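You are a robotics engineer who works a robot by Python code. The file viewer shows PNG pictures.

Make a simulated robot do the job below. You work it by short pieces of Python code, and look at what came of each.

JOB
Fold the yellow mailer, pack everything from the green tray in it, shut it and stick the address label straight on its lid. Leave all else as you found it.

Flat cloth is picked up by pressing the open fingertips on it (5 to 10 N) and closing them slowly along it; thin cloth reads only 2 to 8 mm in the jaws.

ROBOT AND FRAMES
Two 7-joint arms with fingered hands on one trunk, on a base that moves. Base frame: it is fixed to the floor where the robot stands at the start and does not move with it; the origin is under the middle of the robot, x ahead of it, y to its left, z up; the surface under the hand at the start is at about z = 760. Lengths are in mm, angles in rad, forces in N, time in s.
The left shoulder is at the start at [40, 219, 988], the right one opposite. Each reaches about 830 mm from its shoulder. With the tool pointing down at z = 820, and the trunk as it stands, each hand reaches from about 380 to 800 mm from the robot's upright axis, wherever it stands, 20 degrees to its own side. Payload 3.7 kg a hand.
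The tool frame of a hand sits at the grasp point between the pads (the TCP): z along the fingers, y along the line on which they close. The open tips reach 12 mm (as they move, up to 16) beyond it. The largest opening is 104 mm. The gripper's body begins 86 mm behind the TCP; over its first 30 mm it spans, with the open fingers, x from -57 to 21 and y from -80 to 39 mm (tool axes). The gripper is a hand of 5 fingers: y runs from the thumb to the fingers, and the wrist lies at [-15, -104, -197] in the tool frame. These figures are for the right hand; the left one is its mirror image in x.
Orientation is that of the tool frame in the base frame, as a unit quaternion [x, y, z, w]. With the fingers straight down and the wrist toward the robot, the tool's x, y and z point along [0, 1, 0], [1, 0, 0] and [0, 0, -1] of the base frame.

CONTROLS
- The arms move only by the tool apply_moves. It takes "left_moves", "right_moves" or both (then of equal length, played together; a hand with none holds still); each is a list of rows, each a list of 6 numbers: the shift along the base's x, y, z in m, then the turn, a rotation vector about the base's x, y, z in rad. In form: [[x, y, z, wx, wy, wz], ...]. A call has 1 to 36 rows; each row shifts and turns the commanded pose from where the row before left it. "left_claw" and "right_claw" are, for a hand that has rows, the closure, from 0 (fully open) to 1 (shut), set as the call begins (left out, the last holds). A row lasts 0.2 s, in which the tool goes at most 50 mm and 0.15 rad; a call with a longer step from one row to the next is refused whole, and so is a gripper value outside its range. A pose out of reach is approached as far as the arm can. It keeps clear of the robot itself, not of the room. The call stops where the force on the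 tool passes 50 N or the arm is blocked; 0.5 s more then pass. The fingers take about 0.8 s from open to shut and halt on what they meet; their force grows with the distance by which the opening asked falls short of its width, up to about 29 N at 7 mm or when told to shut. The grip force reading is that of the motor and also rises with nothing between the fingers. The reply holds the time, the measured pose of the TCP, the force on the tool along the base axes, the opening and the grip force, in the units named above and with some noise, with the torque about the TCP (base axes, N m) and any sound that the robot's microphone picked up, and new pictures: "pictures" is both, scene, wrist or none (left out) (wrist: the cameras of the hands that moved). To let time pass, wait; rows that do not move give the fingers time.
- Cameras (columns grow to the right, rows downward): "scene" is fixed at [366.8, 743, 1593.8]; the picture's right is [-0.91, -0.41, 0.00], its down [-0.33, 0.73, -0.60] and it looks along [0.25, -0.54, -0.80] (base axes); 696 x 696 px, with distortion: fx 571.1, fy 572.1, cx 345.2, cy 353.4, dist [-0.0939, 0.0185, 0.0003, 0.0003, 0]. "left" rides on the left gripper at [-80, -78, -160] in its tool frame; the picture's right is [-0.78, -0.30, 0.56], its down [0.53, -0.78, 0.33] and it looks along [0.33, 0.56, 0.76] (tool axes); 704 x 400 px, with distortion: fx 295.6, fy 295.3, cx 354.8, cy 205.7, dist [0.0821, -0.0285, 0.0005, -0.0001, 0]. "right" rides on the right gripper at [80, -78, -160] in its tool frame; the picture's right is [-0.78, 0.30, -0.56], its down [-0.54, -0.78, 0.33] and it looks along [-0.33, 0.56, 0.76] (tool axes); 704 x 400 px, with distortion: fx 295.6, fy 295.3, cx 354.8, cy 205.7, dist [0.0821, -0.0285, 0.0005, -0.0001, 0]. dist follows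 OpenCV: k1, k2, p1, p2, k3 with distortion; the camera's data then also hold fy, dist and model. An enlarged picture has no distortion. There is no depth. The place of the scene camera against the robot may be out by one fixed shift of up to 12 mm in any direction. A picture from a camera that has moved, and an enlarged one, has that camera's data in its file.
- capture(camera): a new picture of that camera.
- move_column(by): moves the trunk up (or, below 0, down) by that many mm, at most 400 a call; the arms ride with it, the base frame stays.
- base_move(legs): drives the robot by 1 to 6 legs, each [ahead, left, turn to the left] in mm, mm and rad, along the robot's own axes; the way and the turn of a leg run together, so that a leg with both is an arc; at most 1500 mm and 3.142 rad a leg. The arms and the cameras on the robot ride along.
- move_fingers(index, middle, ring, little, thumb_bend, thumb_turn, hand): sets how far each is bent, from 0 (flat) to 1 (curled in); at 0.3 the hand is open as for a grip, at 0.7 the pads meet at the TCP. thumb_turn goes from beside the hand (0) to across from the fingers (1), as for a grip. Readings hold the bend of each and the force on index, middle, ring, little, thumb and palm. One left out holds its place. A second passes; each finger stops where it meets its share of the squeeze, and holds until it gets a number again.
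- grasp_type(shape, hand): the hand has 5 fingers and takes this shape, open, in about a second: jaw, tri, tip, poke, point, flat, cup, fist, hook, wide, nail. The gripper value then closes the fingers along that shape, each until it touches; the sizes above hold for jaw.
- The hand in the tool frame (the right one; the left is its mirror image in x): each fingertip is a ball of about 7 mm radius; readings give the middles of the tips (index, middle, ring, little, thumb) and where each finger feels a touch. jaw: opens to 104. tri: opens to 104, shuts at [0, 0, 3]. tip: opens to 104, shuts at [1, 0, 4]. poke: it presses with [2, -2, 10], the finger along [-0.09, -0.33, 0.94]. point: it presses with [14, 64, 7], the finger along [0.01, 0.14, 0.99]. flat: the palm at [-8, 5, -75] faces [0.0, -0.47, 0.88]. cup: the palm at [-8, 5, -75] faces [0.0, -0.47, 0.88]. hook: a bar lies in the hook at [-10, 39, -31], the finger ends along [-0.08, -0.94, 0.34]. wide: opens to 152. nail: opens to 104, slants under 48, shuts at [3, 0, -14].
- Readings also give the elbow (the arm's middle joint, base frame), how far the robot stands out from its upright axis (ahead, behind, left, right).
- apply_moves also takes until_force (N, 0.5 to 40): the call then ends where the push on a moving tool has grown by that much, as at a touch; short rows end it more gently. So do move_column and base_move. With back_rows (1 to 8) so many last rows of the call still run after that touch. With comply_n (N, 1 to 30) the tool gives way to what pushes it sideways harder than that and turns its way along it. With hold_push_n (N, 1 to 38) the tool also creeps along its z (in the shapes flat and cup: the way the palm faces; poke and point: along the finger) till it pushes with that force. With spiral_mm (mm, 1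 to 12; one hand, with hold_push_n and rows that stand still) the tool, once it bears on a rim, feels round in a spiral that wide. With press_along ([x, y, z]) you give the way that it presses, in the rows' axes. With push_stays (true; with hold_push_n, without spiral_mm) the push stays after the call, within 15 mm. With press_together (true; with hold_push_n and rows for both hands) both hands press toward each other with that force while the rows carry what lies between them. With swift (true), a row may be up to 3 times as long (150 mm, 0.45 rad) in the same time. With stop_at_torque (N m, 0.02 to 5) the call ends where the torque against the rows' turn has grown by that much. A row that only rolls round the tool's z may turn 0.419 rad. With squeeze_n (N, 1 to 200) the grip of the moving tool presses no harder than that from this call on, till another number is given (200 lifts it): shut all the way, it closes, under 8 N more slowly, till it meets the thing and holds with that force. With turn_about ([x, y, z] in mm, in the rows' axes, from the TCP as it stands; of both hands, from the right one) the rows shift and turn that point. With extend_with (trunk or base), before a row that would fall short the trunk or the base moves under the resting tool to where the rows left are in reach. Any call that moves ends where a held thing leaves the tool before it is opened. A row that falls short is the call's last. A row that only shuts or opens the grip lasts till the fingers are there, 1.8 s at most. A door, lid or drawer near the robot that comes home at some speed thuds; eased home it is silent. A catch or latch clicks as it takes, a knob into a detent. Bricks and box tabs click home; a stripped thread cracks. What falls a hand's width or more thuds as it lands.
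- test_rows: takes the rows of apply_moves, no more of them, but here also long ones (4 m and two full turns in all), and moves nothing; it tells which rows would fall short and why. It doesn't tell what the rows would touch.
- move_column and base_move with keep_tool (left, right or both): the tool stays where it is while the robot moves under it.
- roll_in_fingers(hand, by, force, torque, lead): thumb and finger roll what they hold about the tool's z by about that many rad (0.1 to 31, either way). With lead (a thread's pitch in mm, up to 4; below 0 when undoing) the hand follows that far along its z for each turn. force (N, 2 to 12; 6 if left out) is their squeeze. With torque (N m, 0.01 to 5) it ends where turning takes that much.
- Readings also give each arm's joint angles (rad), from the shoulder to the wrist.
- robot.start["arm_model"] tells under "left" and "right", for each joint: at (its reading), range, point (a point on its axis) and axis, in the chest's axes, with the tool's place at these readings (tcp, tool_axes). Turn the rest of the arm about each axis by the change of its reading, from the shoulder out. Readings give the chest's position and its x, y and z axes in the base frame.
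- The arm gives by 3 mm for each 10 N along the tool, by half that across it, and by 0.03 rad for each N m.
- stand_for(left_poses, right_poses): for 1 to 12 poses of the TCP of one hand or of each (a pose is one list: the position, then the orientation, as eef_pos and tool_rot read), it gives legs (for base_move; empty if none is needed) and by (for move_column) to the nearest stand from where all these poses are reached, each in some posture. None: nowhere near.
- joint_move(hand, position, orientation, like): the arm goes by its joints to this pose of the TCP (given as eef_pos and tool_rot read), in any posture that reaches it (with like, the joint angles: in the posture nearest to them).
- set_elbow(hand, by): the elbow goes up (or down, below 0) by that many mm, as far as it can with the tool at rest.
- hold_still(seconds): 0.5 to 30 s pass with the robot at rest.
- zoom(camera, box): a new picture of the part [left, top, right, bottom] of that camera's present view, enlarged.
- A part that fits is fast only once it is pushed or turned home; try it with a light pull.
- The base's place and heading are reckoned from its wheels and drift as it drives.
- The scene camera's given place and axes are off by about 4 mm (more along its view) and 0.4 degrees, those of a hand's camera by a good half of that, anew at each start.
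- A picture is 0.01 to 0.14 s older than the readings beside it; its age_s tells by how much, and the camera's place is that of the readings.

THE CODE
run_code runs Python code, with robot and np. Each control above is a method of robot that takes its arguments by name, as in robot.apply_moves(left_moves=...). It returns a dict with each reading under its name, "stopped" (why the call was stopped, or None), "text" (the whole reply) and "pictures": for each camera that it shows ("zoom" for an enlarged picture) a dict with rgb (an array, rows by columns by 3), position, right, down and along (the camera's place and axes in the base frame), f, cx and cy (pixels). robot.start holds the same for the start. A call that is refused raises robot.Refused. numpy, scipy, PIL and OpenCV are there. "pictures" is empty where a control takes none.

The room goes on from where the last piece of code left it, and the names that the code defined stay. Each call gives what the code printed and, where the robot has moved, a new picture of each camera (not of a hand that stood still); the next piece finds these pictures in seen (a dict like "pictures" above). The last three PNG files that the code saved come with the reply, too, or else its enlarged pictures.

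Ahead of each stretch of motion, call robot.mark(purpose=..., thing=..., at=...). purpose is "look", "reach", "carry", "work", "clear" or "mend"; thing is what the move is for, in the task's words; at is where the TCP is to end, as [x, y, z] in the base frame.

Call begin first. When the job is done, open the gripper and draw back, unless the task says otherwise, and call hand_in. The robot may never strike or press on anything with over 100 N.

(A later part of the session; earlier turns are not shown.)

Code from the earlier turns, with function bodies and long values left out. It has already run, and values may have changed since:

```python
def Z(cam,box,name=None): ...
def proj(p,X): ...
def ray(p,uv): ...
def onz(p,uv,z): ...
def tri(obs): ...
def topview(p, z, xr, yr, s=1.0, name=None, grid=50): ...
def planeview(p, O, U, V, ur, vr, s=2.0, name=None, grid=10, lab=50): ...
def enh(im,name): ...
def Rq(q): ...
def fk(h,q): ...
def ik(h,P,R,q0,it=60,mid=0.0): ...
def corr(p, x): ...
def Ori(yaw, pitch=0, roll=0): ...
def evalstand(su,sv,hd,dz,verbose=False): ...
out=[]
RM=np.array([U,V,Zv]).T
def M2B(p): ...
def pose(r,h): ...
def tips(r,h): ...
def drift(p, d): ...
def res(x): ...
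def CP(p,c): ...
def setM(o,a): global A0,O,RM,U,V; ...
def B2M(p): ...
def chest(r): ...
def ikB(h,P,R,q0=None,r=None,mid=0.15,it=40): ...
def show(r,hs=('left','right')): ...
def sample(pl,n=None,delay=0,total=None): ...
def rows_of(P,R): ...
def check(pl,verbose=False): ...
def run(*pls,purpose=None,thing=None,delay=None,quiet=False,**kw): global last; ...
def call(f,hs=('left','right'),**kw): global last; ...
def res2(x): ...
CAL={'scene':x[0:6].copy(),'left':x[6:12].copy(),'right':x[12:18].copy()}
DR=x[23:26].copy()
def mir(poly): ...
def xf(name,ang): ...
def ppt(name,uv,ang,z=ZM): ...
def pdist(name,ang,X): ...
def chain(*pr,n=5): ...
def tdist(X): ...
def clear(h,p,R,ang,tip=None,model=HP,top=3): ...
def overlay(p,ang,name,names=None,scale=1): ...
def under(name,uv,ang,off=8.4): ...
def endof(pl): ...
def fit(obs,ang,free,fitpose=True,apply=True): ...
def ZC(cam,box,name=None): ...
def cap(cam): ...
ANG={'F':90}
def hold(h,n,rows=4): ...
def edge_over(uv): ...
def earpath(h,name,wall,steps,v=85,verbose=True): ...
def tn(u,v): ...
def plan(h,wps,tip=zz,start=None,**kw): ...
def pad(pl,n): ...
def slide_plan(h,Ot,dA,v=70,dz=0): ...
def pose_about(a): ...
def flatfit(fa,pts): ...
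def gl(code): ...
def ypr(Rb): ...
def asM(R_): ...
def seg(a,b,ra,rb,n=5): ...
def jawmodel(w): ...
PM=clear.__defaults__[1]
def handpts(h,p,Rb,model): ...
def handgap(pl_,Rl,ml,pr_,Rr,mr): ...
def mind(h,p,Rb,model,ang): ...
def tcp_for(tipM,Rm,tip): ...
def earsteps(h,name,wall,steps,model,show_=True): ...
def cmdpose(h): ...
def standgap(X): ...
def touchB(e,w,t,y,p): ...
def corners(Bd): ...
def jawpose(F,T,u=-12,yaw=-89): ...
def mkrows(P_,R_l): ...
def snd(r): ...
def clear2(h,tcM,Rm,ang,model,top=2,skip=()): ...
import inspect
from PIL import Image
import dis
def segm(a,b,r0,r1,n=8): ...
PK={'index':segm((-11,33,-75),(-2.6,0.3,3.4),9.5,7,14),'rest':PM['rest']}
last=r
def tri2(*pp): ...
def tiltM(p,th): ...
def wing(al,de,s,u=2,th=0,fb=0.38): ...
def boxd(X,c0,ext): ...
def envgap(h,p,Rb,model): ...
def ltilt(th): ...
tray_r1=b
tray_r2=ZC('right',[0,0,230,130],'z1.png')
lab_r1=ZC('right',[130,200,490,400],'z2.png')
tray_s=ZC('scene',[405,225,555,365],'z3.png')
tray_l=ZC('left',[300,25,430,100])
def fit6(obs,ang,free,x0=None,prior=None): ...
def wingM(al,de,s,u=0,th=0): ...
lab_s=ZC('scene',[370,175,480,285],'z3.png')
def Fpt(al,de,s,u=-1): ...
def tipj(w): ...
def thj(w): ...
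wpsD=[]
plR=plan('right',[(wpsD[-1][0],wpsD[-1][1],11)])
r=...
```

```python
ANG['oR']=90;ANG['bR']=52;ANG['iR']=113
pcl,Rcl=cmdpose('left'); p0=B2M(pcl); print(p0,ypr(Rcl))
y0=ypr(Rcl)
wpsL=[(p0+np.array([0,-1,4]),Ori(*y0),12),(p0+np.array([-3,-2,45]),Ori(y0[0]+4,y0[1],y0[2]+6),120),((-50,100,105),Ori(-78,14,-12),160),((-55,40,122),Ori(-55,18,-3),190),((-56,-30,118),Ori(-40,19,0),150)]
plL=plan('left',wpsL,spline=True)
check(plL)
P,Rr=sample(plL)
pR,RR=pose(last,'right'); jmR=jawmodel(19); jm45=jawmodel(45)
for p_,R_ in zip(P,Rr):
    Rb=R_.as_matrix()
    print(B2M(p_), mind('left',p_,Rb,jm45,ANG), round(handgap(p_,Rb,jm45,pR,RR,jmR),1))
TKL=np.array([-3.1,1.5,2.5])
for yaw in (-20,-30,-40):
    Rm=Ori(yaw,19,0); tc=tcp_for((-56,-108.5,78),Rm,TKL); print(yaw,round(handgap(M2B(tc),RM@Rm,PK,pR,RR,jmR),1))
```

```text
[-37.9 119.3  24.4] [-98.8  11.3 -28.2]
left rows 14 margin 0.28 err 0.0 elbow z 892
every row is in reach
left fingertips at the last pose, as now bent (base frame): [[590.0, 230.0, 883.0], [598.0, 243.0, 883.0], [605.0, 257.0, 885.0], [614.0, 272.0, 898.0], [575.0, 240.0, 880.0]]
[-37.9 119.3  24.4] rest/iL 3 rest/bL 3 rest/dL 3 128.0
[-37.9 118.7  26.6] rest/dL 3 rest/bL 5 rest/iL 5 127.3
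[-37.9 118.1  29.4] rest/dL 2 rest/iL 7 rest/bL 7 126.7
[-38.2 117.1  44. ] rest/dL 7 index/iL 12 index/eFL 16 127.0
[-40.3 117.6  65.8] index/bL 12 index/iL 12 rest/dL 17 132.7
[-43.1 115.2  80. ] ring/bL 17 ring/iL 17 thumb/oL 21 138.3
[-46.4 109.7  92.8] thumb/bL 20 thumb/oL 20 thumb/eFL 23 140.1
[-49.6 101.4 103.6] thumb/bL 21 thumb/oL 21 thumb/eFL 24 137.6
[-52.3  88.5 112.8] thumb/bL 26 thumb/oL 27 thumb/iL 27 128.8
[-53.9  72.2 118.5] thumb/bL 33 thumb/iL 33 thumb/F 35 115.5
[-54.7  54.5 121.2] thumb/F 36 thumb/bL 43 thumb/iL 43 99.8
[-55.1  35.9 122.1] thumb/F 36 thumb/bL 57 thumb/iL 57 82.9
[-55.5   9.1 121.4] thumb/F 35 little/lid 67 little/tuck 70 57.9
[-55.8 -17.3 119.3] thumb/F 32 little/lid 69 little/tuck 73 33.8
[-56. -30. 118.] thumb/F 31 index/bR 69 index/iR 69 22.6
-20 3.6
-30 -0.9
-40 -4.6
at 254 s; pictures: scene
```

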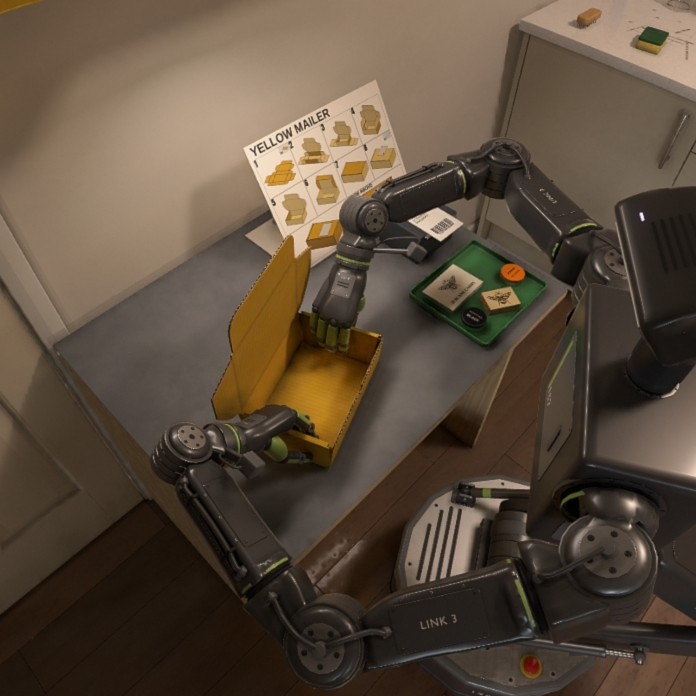

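```python
PK={'index':segm((-11,33,-75),(-3.1,1.5,2.5),9.5,7,14),'rest':PM['rest']}
def hg_detail(h1,p1,R1,m1,h2,p2,R2,m2):
    A=handpts(h1,p1,R1,m1); Bq=handpts(h2,p2,R2,m2)
    D=np.linalg.norm(A[:,None,:3]-Bq[None,:,:3],axis=2)-A[:,None,3]-Bq[None,:,3]
    i,j=np.unravel_index(D.argmin(),D.shape); return round(D[i,j],1),B2M(A[i,:3]).round(0),A[i,3],B2M(Bq[j,:3]).round(0),Bq[j,3]
for u in (-56,-62):
  for yaw in (10,-5,-20):
    for pitch in (19,26):
        Rm=Ori(yaw,pitch,0); tc=tcp_for((u,-108.5,78),Rm,TKL); print(u,yaw,pitch,hg_detail('left',M2B(tc),RM@Rm,PK,'right',pR,RR,jmR))
```

```text
-56 10 19 (np.float64(-3.3), array([ -35., -121.,  114.]), np.float64(8.0), array([ -20., -121.,  126.]), np.float64(14.5))
-56 10 26 (np.float64(-0.6), array([ -40., -121.,  116.]), np.float64(8.0), array([ -20., -121.,  126.]), np.float64(14.5))
-56 -5 19 (np.float64(0.2), array([ -39., -126.,  114.]), np.float64(8.0), array([ -20., -121.,  126.]), np.float64(14.5))
-56 -5 26 (np.float64(3.2), array([ -43., -125.,  116.]), np.float64(8.0), array([ -20., -121.,  126.]), np.float64(14.5))
-56 -20 19 (np.float64(3.6), array([-42., -83., 120.]), np.float64(8.5), array([-21., -90., 111.]), np.float64(12.0))
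-56 -20 26 (np.float64(8.1), array([ -48., -128.,  116.]), np.float64(8.0), array([ -20., -121.,  126.]), np.float64(14.5))
-62 10 19 (np.float64(1.7), array([ -41., -121.,  114.]), np.float64(8.0), array([ -20., -121.,  126.]), np.float64(14.5))
-62 10 26 (np.float64(4.8), array([ -46., -121.,  116.]), np.float64(8.0), array([ -20., -121.,  126.]), np.float64(14.5))
-62 -5 19 (np.float64(5.4), array([ -45., -126.,  114.]), np.float64(8.0), array([ -20., -121.,  126.]), np.float64(14.5))
-62 -5 26 (np.float64(8.8), array([ -49., -125.,  116.]), np.float64(8.0), array([ -20., -121.,  126.]), np.float64(14.5))
-62 -20 19 (np.float64(9.0), array([-48., -83., 120.]), np.float64(8.5), array([-21., -90., 111.]), np.float64(12.0))
-62 -20 26 (np.float64(13.7), array([ -54., -128.,  116.]), np.float64(8.0), array([ -20., -121.,  126.]), np.float64(14.5))
at 254 s; pictures: none, as the robot has not moved
```

```python
wpsL=[(p0+np.array([-1,-1,4]),Ori(*y0),11),(p0+np.array([-6,-2,45]),Ori(y0[0]+5,y0[1],y0[2]+6),120),((-54,100,105),Ori(-75,15,-12),160),((-62,45,122),Ori(-48,20,-3),190),((-66,-10,120),Ori(-28,23,0),150)]
plL=plan('left',wpsL,spline=True)
check(plL)
P,Rr=sample(plL); rowsL=rows_of(P,Rr)
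rowsL=rowsL[0] if isinstance(rowsL,tuple) else rowsL
robot.mark(purpose='reach',thing="top of the mailer's right side wall",at=np.round(P[-1],1).tolist())
r=call('apply_moves',left_moves=[list(map(float,x)) for x in rowsL],right_moves=[[0,0,0,0,0,0]]*len(rowsL),left_claw=0.57,right_claw=1,squeeze_n=6)
print(snd(r), r['right_touch'])
if not r['stopped']:
    r=call('grasp_type',hs=('left','right'),shape='poke',hand='left')
s2=ZC('scene',[330,310,400,380],'z1.png')
rc=ZC('right',[270,150,370,230],'z3.png')
lc=ZC('left',[250,100,500,300],'z2.png')
```

```text
left rows 15 margin 0.15 err 0.0 elbow z 892
every row is in reach
left fingertips at the last pose, as now bent (base frame): [[581.0, 252.0, 886.0], [587.0, 267.0, 886.0], [590.0, 282.0, 888.0], [595.0, 299.0, 900.0], [564.0, 259.0, 882.0]]
t 257.4 stopped None
left tcpM [-65.3  -9.7 119.1] F(M) [ 1.   0.  -0.1] w 44.2 ff [0.0, 0.1, 0.0, 0.0, 0.0, 0.0] q [1.389, 0.454, -1.218, 2.367, 0.66, -1.504, 1.192] idxM [-42.5 -28.5 126.6]
right tcpM [ -11.8 -110.7   25.6] F(M) [-0.3  0.1  3.2] w 15.5 ff [2.3, 0.6, 0.9, 0.6, 4.3, 0.1] q [1.571, 0.967, -1.564, 1.831, 2.012, -1.025, -0.738] idxM [-17.8 -96.1  22.4]
>> left joints allow a turn about the tool's z of: [4.189, -1.571]
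>> right joints allow a turn about the tool's z of: [2.269, -2.618]
[] [[6.2, 10.0, 5.2], [-11.6, 10.4, 4.7], [-27.0, 9.1, -0.5], [-41.6, 7.7, -12.3], [1.2, -4.4, 2.0]]
t 259.0 stopped None
left tcpM [-65.6 -10.2 119.2] F(M) [-0.3 -0.2 -0.2] w 0.1 ff [0.0, 0.0, 0.0, 0.0, 0.0, 0.0] q [1.391, 0.452, -1.218, 2.365, 0.663, -1.504, 1.19] idxM [-61.4 -13.6 117.7]
right tcpM [ -11.7 -110.8   25.6] F(M) [-0.8 -0.3  1.7] w 15.5 ff [2.4, 0.7, 1.1, 0.7, 4.1, 0.0] q [1.571, 0.967, -1.564, 1.831, 2.012, -1.025, -0.738] idxM [-17.7 -96.2  22.5]
at 259 s; pictures: scene, left, z1.png, z3.png, z2.png
```

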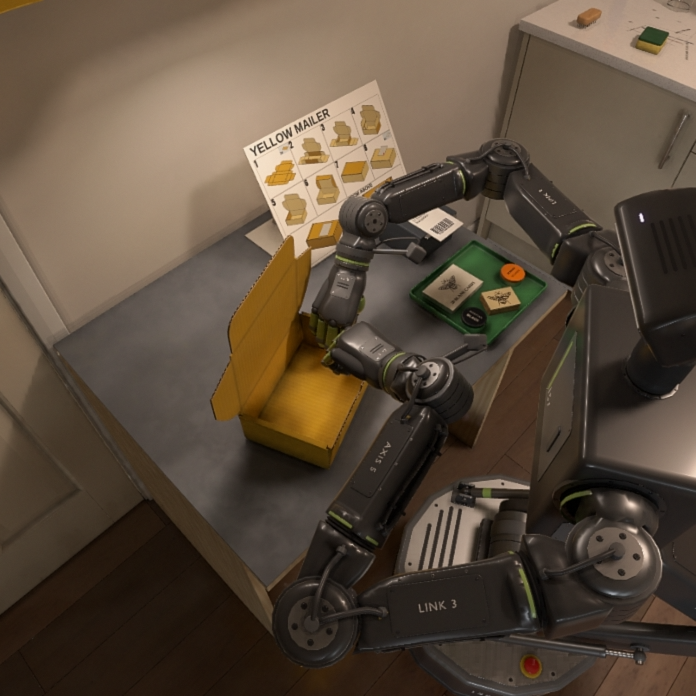

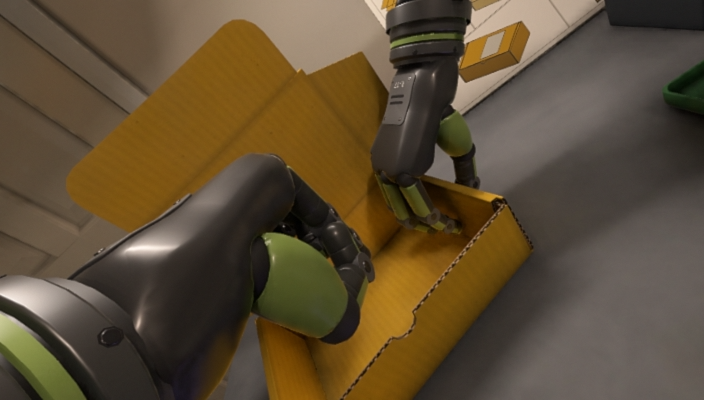

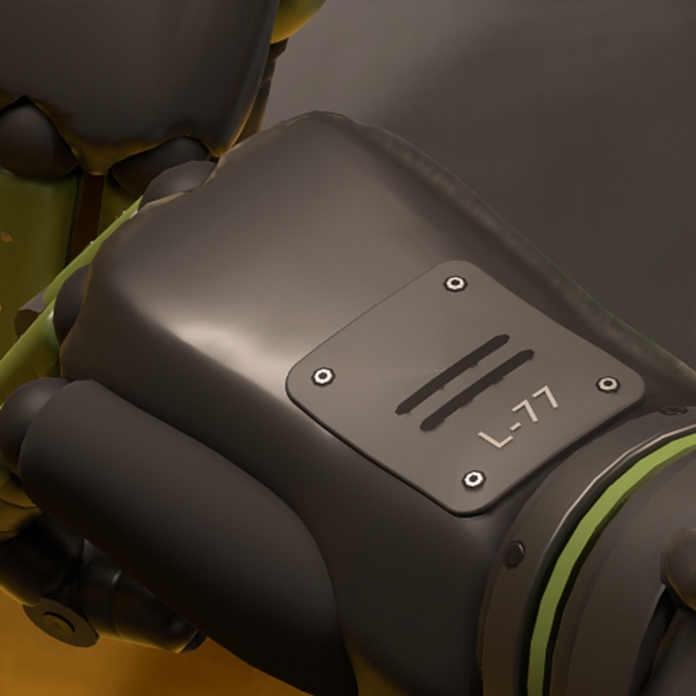

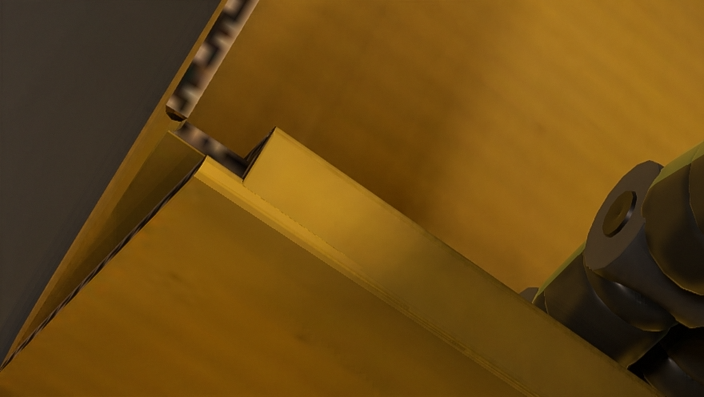

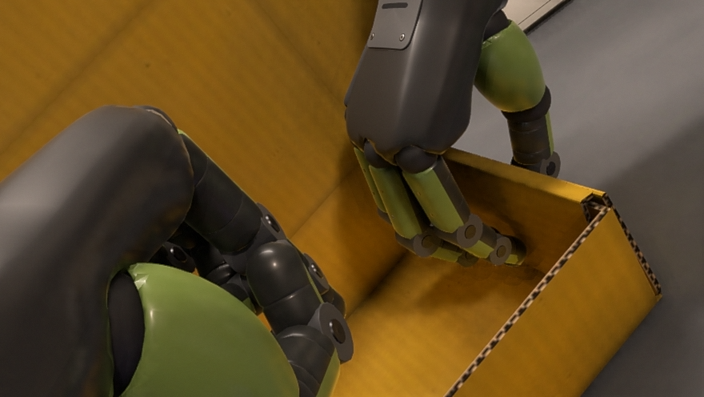

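```python
lc=ZC('left',[470,180,530,225],'z2.png')
print(last['left_fingertips'])
```

```text
[[-1.1, 4.3, 3.4], [8.9, -2.7, -43.0], [24.8, -7.7, -48.9], [38.1, -7.5, -55.3], [-11.0, 0.5, -39.5]]
at 259 s; pictures: z2.png
```

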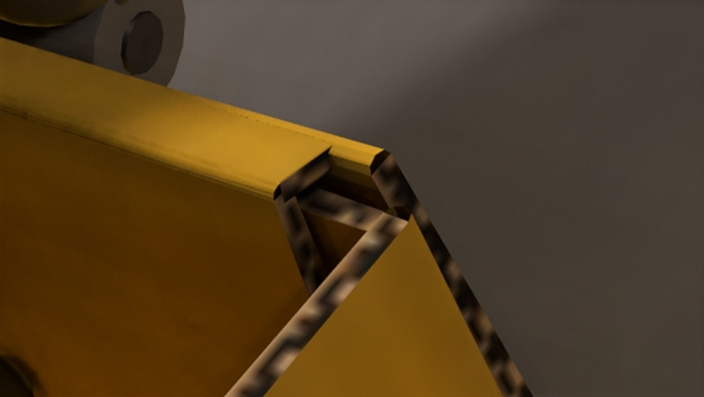

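```python
for nm,pl_,pr_ in [('outer',(330,148),(243,181)),('inner',(277,186),(276,127)),('wall top',(386,150),(206,156)),('F top',(407,222),(171,118))]:
    x,e=tri2((lc,pl_),(rc,pr_)); print(nm,B2M(x),e)
pR,RR=pose(last,'right'); print([B2M(pR+RR@np.array(t)) for t in last['right_touch'] if t is not None], ypr(RR))
jmR=jawmodel(15)
wpsL=[((-63,-70,110),Ori(-23,24,0),130),((-62.5,-107.8,85),Ori(-20,25,0),65)]
plL=plan('left',wpsL,tip=TKL,spline=True)
check(plL)
P,Rr=sample(plL)
for p_,R_ in zip(P,Rr):
    Rb=R_.as_matrix()
    print(B2M(p_+Rb@TKL), mind('left',p_,Rb,PK,ANG), hg_detail('left',p_,Rb,PK,'right',pR,RR,jmR))
```

```text
outer [ -71.4 -112.5   66.9] [0.1, 0.1]
inner [ -71.5 -106.5   69. ] [0.2, 0.2]
wall top [ -76.2 -113.4   67.7] [0.6, 0.6]
F top [ -80.2 -109.3   64.5] [0.3, 0.3]
[array([ -17.8, -100. ,   20.7]), array([  -1. , -101. ,   21.3]), array([  15.1, -101.9,   26. ]), array([  30.4, -103. ,   37.8]), array([ -12.9, -115.5,   23.5])] [90.2  2.6 -0.2]
left rows 7 margin 0.15 err 0.0 elbow z 939
every row is in reach
left fingertips at the last pose, as now bent (base frame): [[580.0, 166.0, 848.0], [558.0, 184.0, 887.0], [556.0, 201.0, 891.0], [557.0, 214.0, 897.0], [556.0, 163.0, 885.0]]
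[-65.6 -14.4 118.5] index/F 46 index/iR 98 index/bR 98 (np.float64(60.4), array([-58., -35., 156.]), np.float64(8.0), array([-22., -89., 109.]), np.float64(12.0))
[-64.8 -29.1 117.8] index/F 46 index/bR 85 index/iR 85 (np.float64(50.5), array([-57., -50., 155.]), np.float64(8.0), array([-22., -89., 109.]), np.float64(12.0))
[-63.7 -52.2 115.2] index/F 44 index/iR 64 index/bR 64 (np.float64(36.7), array([-64., -52., 115.]), np.float64(7.0), array([-22., -89., 109.]), np.float64(12.0))
[-63.  -70.1 110. ] index/F 39 index/bR 47 index/iR 47 (np.float64(26.0), array([-63., -70., 110.]), np.float64(7.0), array([-22., -89., 109.]), np.float64(12.0))
[-62.7 -80.5 104.8] index/F 35 index/iR 36 index/bR 36 (np.float64(20.5), array([ -55., -101.,  143.]), np.float64(8.0), array([ -21., -120.,  124.]), np.float64(14.5))
[-62.6 -90.3  98.4] index/bR 25 index/iR 25 index/F 29 (np.float64(14.4), array([ -54., -110.,  136.]), np.float64(8.0), array([ -21., -120.,  124.]), np.float64(14.5))
[-62.5 -99.7  91.4] index/iR 14 index/bR 14 index/oR 20 (np.float64(11.1), array([ -54., -119.,  129.]), np.float64(8.0), array([ -21., -120.,  124.]), np.float64(14.5))
[ -62.5 -107.8   85. ] index/bR 6 index/iR 6 index/oR 11 (np.float64(11.4), array([ -54., -127.,  123.]), np.float64(8.0), array([ -21., -120.,  124.]), np.float64(14.5))
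at 259 s; pictures: scene
```

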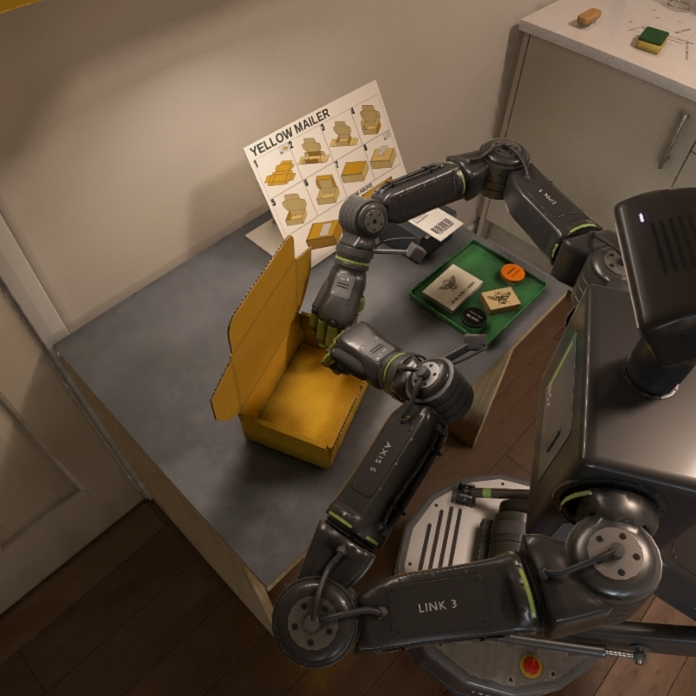

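```python
wpsL=[((-63,-70,110),Ori(-23,24,0),130),((-62.5,-107.3,82),Ori(-20,25,0),60)]
plL=plan('left',wpsL,tip=TKL,spline=True)
P,Rr=sample(plL); rowsL=rows_of(P,Rr)
robot.mark(purpose='reach',thing="top of the mailer's right side wall",at=np.round(P[-1],1).tolist())
r=call('apply_moves',left_moves=[list(map(float,x)) for x in rowsL],right_moves=[[0,0,0,0,0,0]]*len(rowsL),right_claw=1,squeeze_n=200)
print(snd(r), r['right_touch'], r['left_fingertips'][0])
rc=ZC('right',[270,130,380,230],'z3.png')
lc=ZC('left',[330,220,450,320],'z2.png')
s2=ZC('scene',[285,270,405,390],'z1.png')
```

```text
t 261.6 stopped None
left tcpM [ -64.4 -102.9   83.3] F(M) [ 0.6 -0.3  1.5] w 0.1 ff [0.0, 0.0, 0.1, 0.0, 0.1, 0.0] q [1.356, 0.068, -1.44, 2.161, 0.36, -1.714, 1.398] idxM [ -63.9 -106.3   80.9]
right tcpM [ -12.3 -111.2   25.6] F(M) [ 0.2  0.2 -0.3] w 10.6 ff [14.1, 4.5, 1.4, 1.5, 21.5, 0.1] q [1.573, 0.967, -1.592, 1.833, 2.011, -1.0, -0.747] idxM [-19.1 -98.4  23.2]
>> left joints allow a turn about the tool's z of: [4.363, -0.349]
>> right joints allow a turn about the tool's z of: [1.396, -2.618]
[] [[6.8, 9.0, 3.1], [-9.7, 8.1, 3.8], [-27.2, 7.1, -2.0], [-41.9, 6.9, -13.0], [0.1, -1.3, 0.9]] [-3.0, 0.5, 2.8]
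at 262 s; pictures: scene, right, left, z3.png, z2.png, z1.png
```

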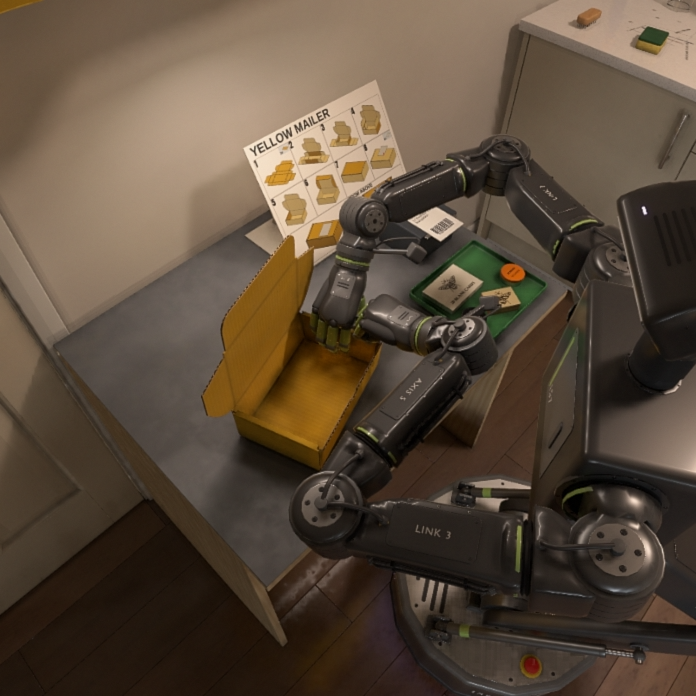

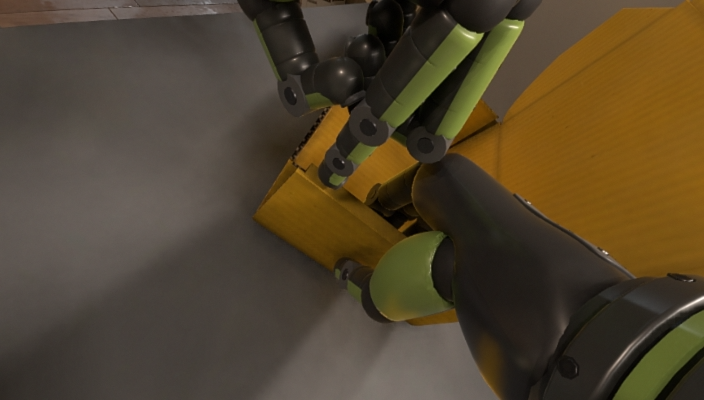

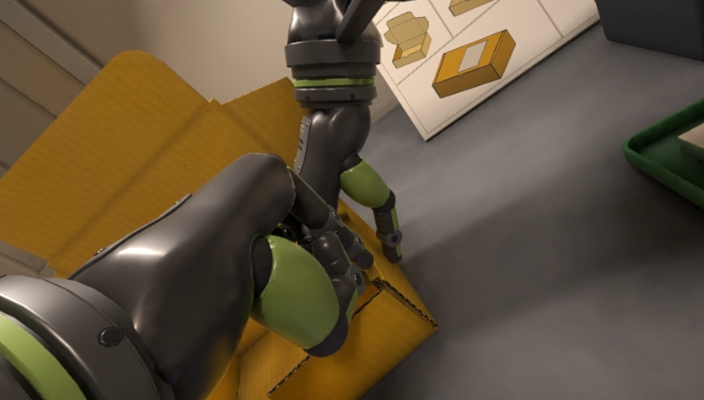

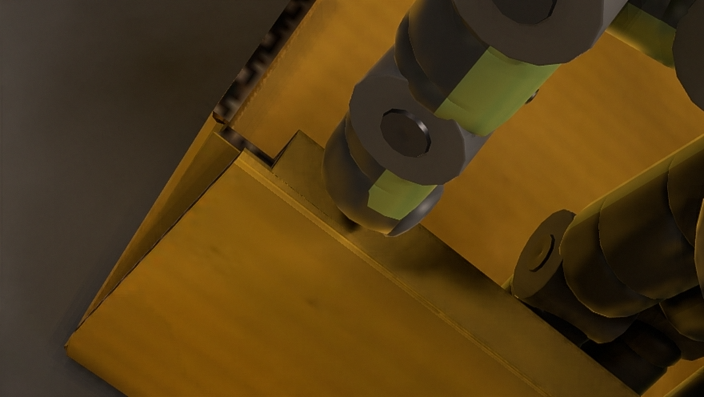

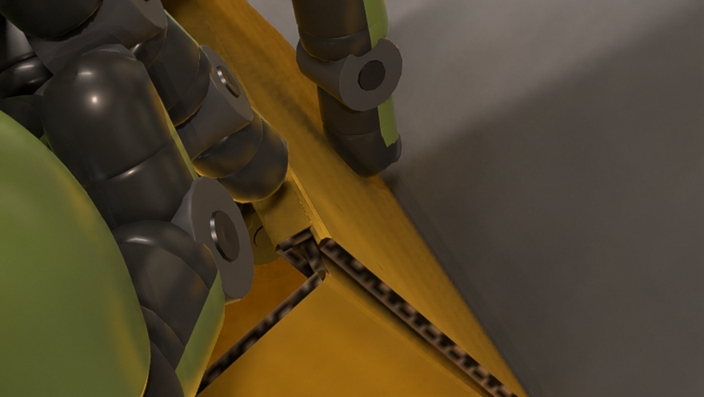

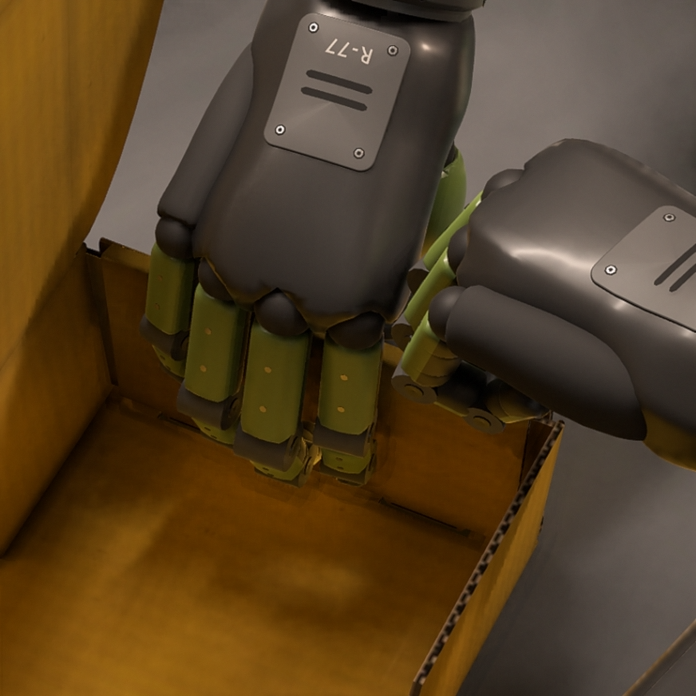

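```python
for nm,pl_,pr_ in [('outer',(310,229),(273,168)),('inner',(277,245),(299,130)),('wall top',(327,238),(245,152)),('F top',(325,274),(216,119))]:
    x,e=tri2((lc,pl_),(rc,pr_)); print(nm,B2M(x),e)
pR,RR=pose(last,'right'); print([B2M(pR+RR@np.array(t)) for t in last['right_touch'] if t is not None], ypr(RR))
pL,RL=pose(last,'left'); print(B2M(pL+RL@np.array(last['left_fingertips'][0])), RM.T@RL@np.array([0.09,-0.33,0.94])*100)
s3=ZC('scene',[330,335,380,385],'z1.png')
```

```text
outer [ -72.4 -104.5   67.9] [0.5, 0.5]
inner [-72.1 -98.9  70.2] [0.5, 0.5]
wall top [ -76.6 -105.6   68.2] [0.9, 0.9]
F top [ -81.2 -102.2   66.9] [0.4, 0.4]
[array([ -19.1, -102.1,   22.9]), array([  -2.6, -102.9,   22.2]), array([  14.9, -104.2,   28. ]), array([  29.6, -104.9,   39. ]), array([ -12.4, -112.5,   24.6])] [90.1  2.6 -0.2]
[ -63.9 -106.3   80.9] [ 11.8   5.7 -99.2]
at 262 s; pictures: z1.png
```

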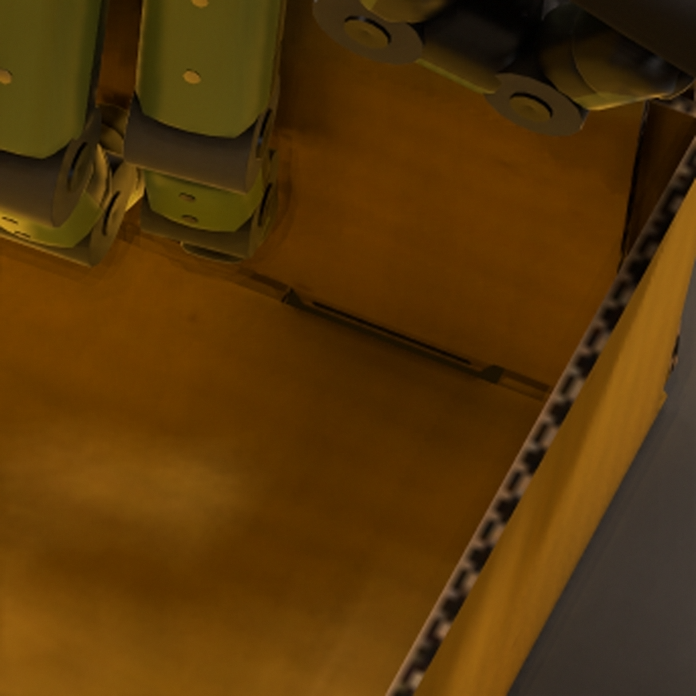

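```python
d=RM@np.array([0.5,5.2,-2.0])/1000
robot.mark(purpose='work',thing='right inner wall of the mailer (press its top down till the tabs click)',at=np.round(M2B((-63,-97,76)),1).tolist())
r=call('apply_moves',hs=('left',),left_moves=[list(d/2)+[0,0,0]]*2)
r=call('apply_moves',left_moves=[[0,0,0,0,0,0]]*8,hold_push_n=28,push_stays=True)
print(snd(r), r['right_touch'], r['left_touch'])
rc=ZC('right',[270,130,380,230],'z3.png')
lc=ZC('left',[330,220,450,320],'z2.png')
s3=ZC('scene',[330,335,380,385],'z1.png')
```

```text
t 262.5 stopped None
left tcpM [-63.1 -96.6  81.6] F(M) [-0.3 -0.1 -0.4] w 0.1 ff [0.0, 0.0, 0.0, 0.0, 0.0, 0.0] q [1.351, 0.086, -1.44, 2.173, 0.356, -1.709, 1.396] idxM [ -62.6 -100.    79.2]
>> left joints allow a turn about the tool's z of: [4.363, -0.349]
t 264.5 stopped None
left tcpM [-63.1 -98.1  76.5] F(M) [-5.2  0.6 26.3] w 0.1 ff [26.3, 0.1, 0.1, 0.0, 0.0, 0.0] q [1.33, 0.098, -1.464, 2.178, 0.304, -1.686, 1.405] idxM [ -60.8 -100.7   73.8]
right tcpM [ -12.7 -110.8   25.8] F(M) [ 1.6 -0.2 -0.9] w 9.0 ff [15.6, 5.6, 1.2, 0.9, 21.3, 0.1] q [1.567, 0.967, -1.593, 1.831, 2.011, -1.0, -0.75] idxM [-13.9 -97.4  23.7]
>> left joints allow a turn about the tool's z of: [4.363, -1.396]
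>> heard: click, click
['heard: click, click'] [[0.9, 8.6, 3.1], [-8.7, 8.4, 3.3], [-26.6, 5.6, -2.2], [-43.3, 4.7, -12.9], [-1.3, -1.2, 1.5]] [[-0.1, 3.2, 9.4], None, None, None, None]
at 265 s; pictures: scene, left, z3.png, z2.png, z1.png
```

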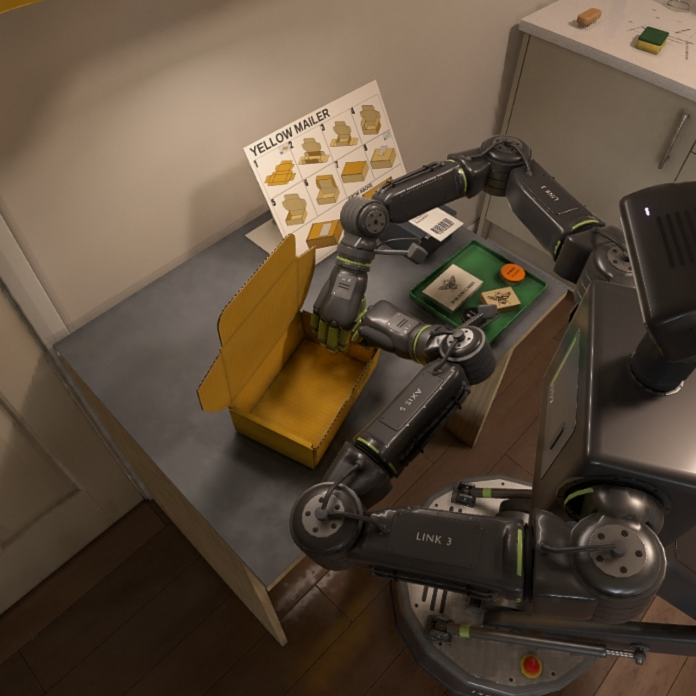

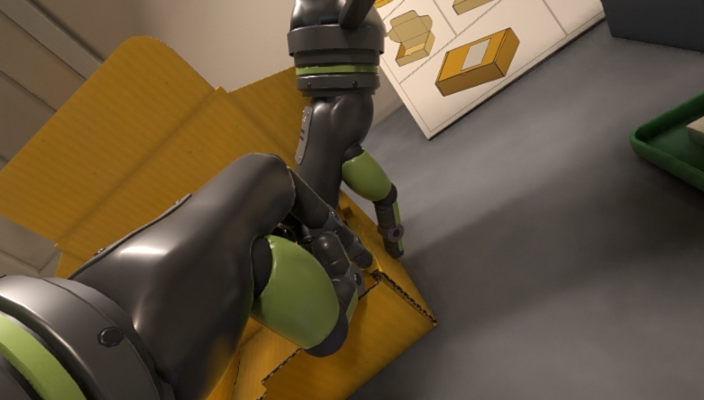

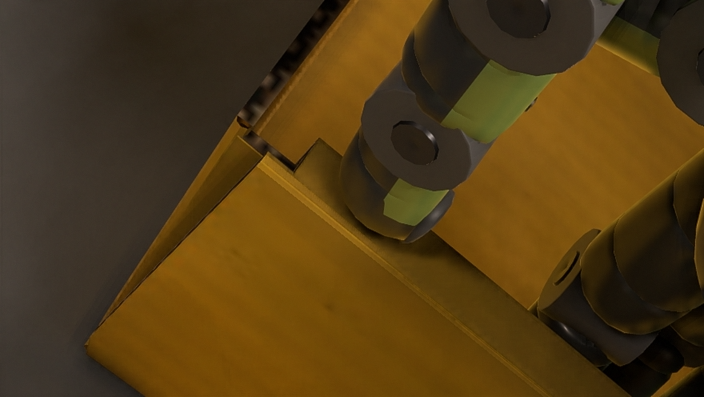

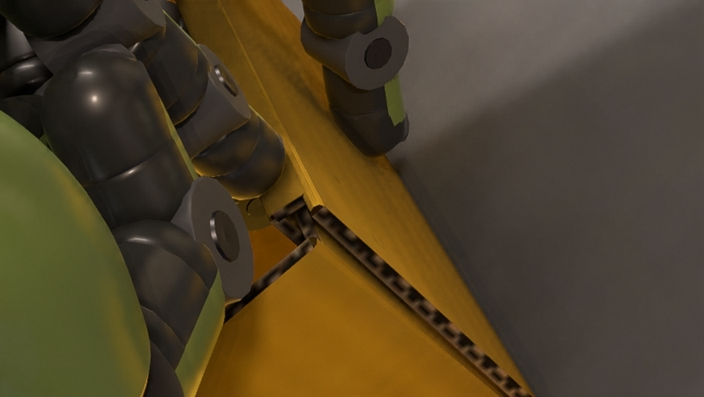

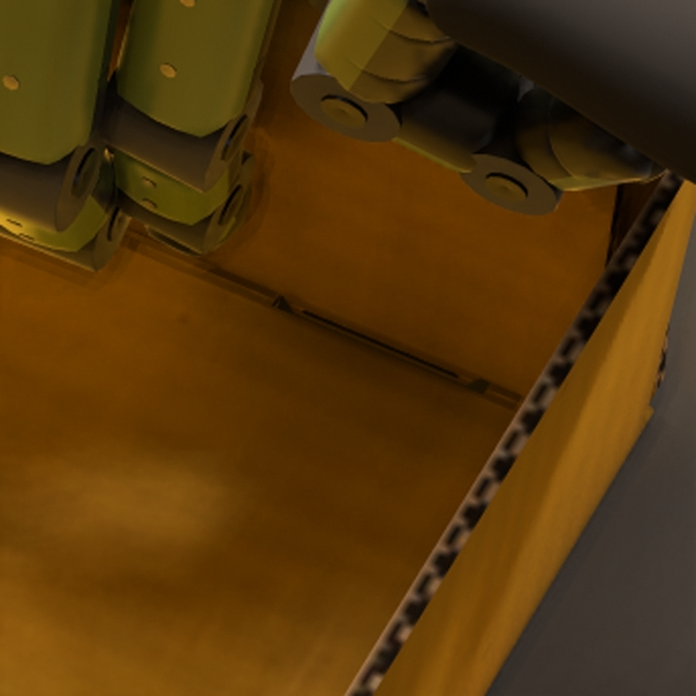

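```python
ANG['bR']=85;ANG['iR']=95
CB={}
for nm,ps,pr_ in [('A',(221,211),(293,305)),('B',(356,289),(89,156)),('C',(216,423),(333,9)),('D',(78,335),(462,134))]:
    x,e=tri2((tray_s,ps),(tray_r1,pr_)); CB[nm]=x; print('cards',nm,x,e)
print([np.linalg.norm(CB[a_]-CB[b_]).round(1) for a_,b_ in ['AB','BC','CD','DA']], np.mean(list(CB.values()),0))
x,e=tri2((tray_s,(349,340)),(tray_r2,(265,203))); print('stamp top corner',x,e)
x,e=tri2((tray_s,(341,372)),(tray_r2,(280,267))); print('stamp bottom corner',x,e)
Image.fromarray(tray_l['rgb']).save('z1.png')
im=tray_s['rgb'].astype(float)
Image.fromarray(np.clip((im/200.0)**0.6*255,0,255).astype(np.uint8)[180:560,220:580]).resize((1080,1140),Image.BICUBIC).save('z2.png')
```

```text
cards A [ 515.5 -121.1  775.1] [0.9, 0.9]
cards B [ 446.3 -100.   775.5] [1.1, 1.1]
cards C [477.7  -0.1 774.8] [0.8, 0.8]
cards D [547.6 -22.3 775.1] [1.0, 1.0]
[np.float64(72.3), np.float64(104.7), np.float64(73.3), np.float64(103.9)] [496.8 -60.9 775.1]
stamp top corner [440.  -62.3 782.5] [0.7, 0.7]
stamp bottom corner [439.2 -61.8 763. ] [0.9, 0.9]
at 265 s; pictures: z1.png, z2.png
```

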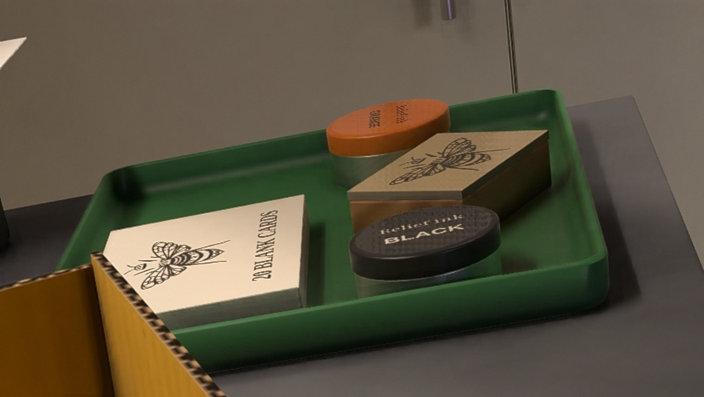

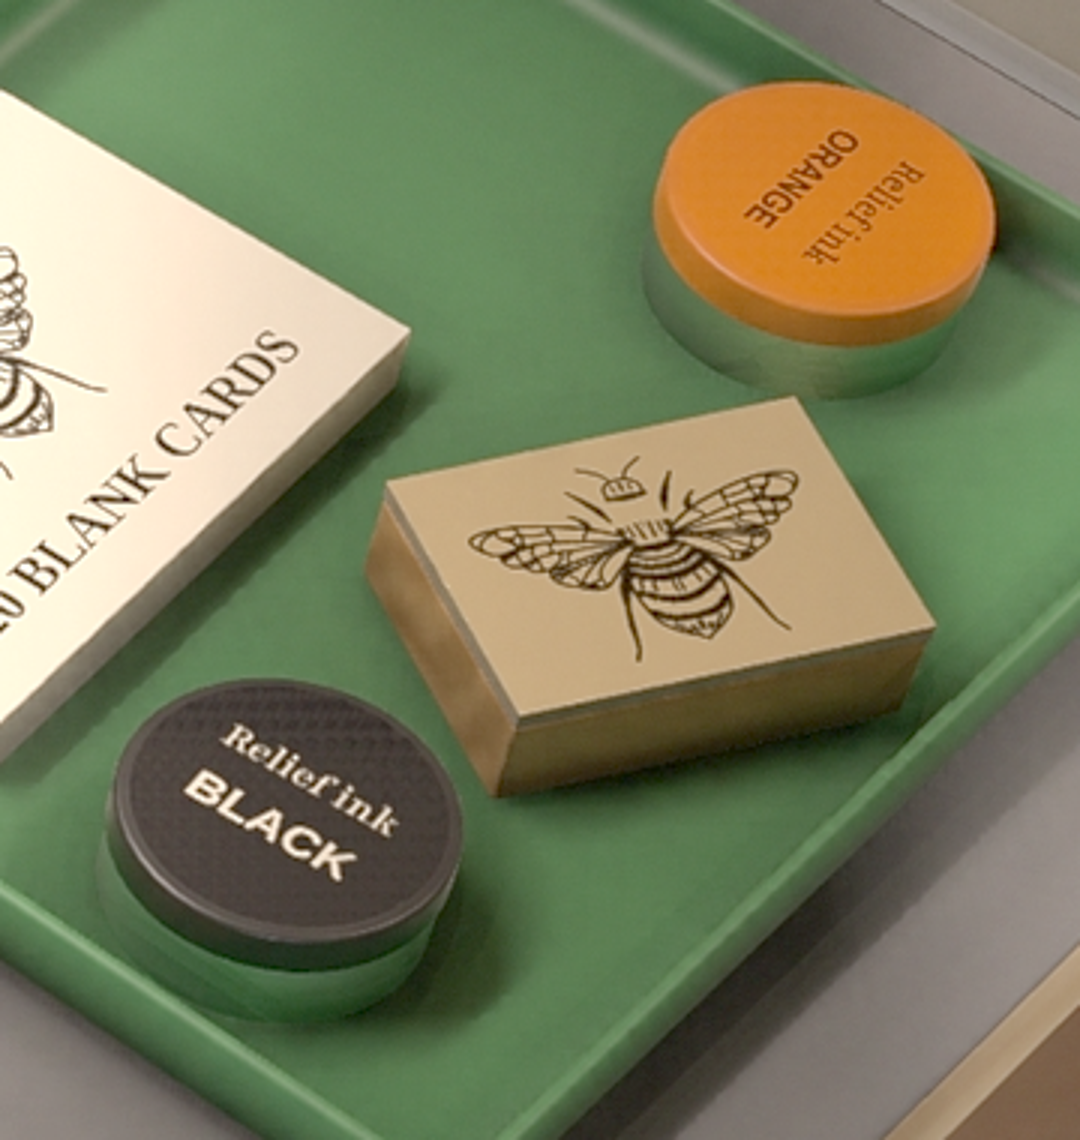

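```python
x,e=tri2((tray_s,(495.7,245.7)),(tray_l,(389,118))); print('orange',x,e)
x,e=tri2((tray_s,(315.3,450)),(tray_l,(426,232))); print('black',x,e)
for nm,ps,pl_ in [('stamp BL',(349,339.5),(348,191)),('stamp FL',(393,418),(462,191)),('stamp FR',(531.7,388.7),(549,130)),('stamp BR',(485,312),(437,133)),('cards B',(356,289),(305,195)),('cards C',(216,423),(299,288))]:
    x,e=tri2((tray_s,ps),(tray_l,pl_)); print(nm,x,e, onz(tray_s,np.array(ps,float),782.5 if 'stamp' in nm else 775)[0])
for nm,px,ex in [('orange',(495.7,245.7),[(439,250),(552.3,250)]),('black',(315.3,450),[(256.7,450),(374,450)])]:
    for z in (781,783,785):
        c_=onz(tray_s,np.array(px),z)[0]; d_=np.linalg.norm(onz(tray_s,np.array(ex[0],float),z)[0]-onz(tray_s,np.array(ex[1],float),z)[0]); print(nm,z,c_,round(d_,1))
x,e=tri2((tray_s,(24,340)),(tray_r1,(504,140))); print('tray BL rim',x,e)
x,e=tri2((tray_s,(370,578)),(tray_l,(600,262))); print('tray FL rim',x,e)
LB={}
for nm,ps,pr_ in [('front-left',(443,421),(329,54)),('back-left',(172,256),(650,349))]:
    x,e=tri2((lab_s,ps),(lab_r1,pr_)); LB[nm]=x; print('label',nm,x,e)
zl=np.mean([v[2] for v in LB.values()])
for nm,ps in [('FL',(443,421)),('BL',(172,256)),('BR',(320,150)),('FR',(588,311))]:
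    LB[nm]=onz(lab_s,np.array(ps,float),zl)[0]; print(nm,LB[nm])
x,e=tri2((lab_s,(357,402)),(lab_r1,(432,89))); print('peel bar front-left',x,e)
print([np.linalg.norm(LB[a_]-LB[b_]).round(1) for a_,b_ in [('FL','BL'),('BL','BR'),('BR','FR'),('FR','FL')]])
```

```text
orange [ 397.6 -147.5  778.6] [0.7, 0.7]
black [435.3   0.5 778.4] [0.6, 0.6]
stamp BL [440.6 -65.5 778.7] [0.5, 0.5] [440.7 -62.2 782.5]
stamp FL [411.  -30.4 778.5] [0.4, 0.4] [411.1 -27.  782.5]
stamp FR [362.2 -70.9 778.9] [0.3, 0.3] [362.5 -67.6 782.5]
stamp BR [ 392.  -106.4  778.8] [0.2, 0.2] [ 392.  -102.7  782.5]
cards B [ 447.  -103.2  771.3] [0.7, 0.7] [447.3 -99.9 775. ]
cards C [478.6  -2.7 771.4] [0.4, 0.4] [478.5   0.3 775. ]
orange 781 [ 398.2 -145.5  781. ] 50.1
orange 783 [ 398.1 -143.4  783. ] 50.0
orange 785 [ 398.  -141.2  785. ] 49.9
black 781 [435.6   2.3 781. ] 48.7
black 783 [435.4   4.1 783. ] 48.6
black 785 [435.2   5.9 785. ] 48.5
tray BL rim [568.2 -11.1 773.3] [1.0, 1.0]
tray FL rim [396.5  48.6 770.4] [0.3, 0.3]
label front-left [ 548.  -111.2  833.4] [0.5, 0.5]
label back-left [ 656.1 -149.9  832.6] [0.1, 0.1]
FL [ 548.6 -111.8  833. ]
BL [ 656.  -149.5  833. ]
BR [ 630.7 -221.9  833. ]
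FR [ 522.9 -181.6  833. ]
peel bar front-left [ 575.5 -108.6  832.4] [1.0, 1.0]
[np.float64(113.8), np.float64(76.7), np.float64(115.1), np.float64(74.4)]
at 265 s; pictures: none, as the robot has not moved
```

```python
np.set_printoptions(precision=4,suppress=True,linewidth=160)
print('CAL',CAL); print('DR',DR)
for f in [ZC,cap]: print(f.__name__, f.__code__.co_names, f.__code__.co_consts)
names=[k for k,v in globals().items() if callable(v) and hasattr(v,'__code__') and ('DR' in v.__code__.co_names or 'CAL' in v.__code__.co_names)]
print(names)
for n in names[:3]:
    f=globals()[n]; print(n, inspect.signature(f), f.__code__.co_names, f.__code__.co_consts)
np.set_printoptions(precision=1,suppress=True,linewidth=160)
```

```text
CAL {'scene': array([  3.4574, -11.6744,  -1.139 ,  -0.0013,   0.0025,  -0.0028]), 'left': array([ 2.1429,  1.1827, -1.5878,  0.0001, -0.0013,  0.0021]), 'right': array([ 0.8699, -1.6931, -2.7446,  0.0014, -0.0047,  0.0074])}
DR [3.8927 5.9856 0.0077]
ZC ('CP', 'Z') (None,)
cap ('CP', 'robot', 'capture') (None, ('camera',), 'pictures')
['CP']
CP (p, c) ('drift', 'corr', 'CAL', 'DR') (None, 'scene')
at 265 s; pictures: none, as the robot has not moved
```

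```python
import io, contextlib
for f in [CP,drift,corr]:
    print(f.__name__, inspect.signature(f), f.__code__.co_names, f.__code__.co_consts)
buf=io.StringIO()
with contextlib.redirect_stdout(buf): dis.dis(CP); dis.dis(drift)
print('\n'.join(' '.join(l.split()) for l in buf.getvalue().split('\n') if any(k in l for k in ['LOAD','BINARY','CALL','STORE','COMPARE','RETURN']))[:3500])
```

```text
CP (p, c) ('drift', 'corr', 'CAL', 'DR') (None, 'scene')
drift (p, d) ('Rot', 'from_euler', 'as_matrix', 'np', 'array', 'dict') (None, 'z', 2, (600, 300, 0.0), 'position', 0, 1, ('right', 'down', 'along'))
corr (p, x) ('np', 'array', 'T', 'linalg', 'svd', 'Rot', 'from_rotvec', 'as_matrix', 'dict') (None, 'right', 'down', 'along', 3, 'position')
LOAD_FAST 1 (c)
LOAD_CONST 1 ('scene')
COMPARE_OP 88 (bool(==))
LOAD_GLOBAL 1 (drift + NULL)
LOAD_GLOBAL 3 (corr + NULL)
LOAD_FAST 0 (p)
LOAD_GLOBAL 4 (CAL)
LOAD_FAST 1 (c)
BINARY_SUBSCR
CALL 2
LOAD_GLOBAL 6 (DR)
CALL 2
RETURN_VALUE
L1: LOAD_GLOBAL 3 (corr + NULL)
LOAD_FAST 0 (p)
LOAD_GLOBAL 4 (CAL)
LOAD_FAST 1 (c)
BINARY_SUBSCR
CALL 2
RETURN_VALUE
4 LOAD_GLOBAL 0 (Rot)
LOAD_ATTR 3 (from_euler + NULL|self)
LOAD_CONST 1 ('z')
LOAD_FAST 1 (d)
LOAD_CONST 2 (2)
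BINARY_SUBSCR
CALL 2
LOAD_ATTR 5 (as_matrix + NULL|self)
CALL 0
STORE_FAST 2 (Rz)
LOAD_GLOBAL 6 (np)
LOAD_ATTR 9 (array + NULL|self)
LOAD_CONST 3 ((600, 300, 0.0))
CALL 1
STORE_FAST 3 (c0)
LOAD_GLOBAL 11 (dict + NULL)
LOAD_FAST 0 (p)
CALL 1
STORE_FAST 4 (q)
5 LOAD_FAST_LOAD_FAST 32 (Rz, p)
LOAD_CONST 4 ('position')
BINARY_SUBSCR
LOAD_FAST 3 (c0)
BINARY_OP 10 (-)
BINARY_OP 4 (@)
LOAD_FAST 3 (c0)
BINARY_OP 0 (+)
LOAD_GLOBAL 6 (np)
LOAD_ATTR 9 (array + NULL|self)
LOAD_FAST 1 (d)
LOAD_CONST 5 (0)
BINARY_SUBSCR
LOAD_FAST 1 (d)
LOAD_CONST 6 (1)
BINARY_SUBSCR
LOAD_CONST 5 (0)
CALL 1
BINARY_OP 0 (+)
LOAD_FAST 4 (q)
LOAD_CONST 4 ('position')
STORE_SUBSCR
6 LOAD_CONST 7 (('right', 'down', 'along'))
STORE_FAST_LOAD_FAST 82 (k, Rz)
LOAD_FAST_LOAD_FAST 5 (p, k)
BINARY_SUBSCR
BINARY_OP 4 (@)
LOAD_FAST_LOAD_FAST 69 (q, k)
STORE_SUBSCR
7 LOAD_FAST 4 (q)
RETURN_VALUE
at 265 s; pictures: none, as the robot has not moved
```

```python
s1=ZC('scene',[180,220,440,480],'z1.png')
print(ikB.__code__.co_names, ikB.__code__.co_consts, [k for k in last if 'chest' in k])
pR,RR=pose(last,'right')
out=ikB('right',[pR],[RR]); print(out)
```

```text
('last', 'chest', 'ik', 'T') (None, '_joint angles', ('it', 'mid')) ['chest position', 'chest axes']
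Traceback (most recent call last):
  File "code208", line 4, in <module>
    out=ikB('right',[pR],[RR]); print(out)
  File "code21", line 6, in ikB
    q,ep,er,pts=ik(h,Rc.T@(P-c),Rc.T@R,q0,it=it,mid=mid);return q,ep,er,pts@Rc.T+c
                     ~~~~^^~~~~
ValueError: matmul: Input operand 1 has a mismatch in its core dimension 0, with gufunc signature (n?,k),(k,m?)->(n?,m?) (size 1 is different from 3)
at 265 s; pictures: z1.png
```

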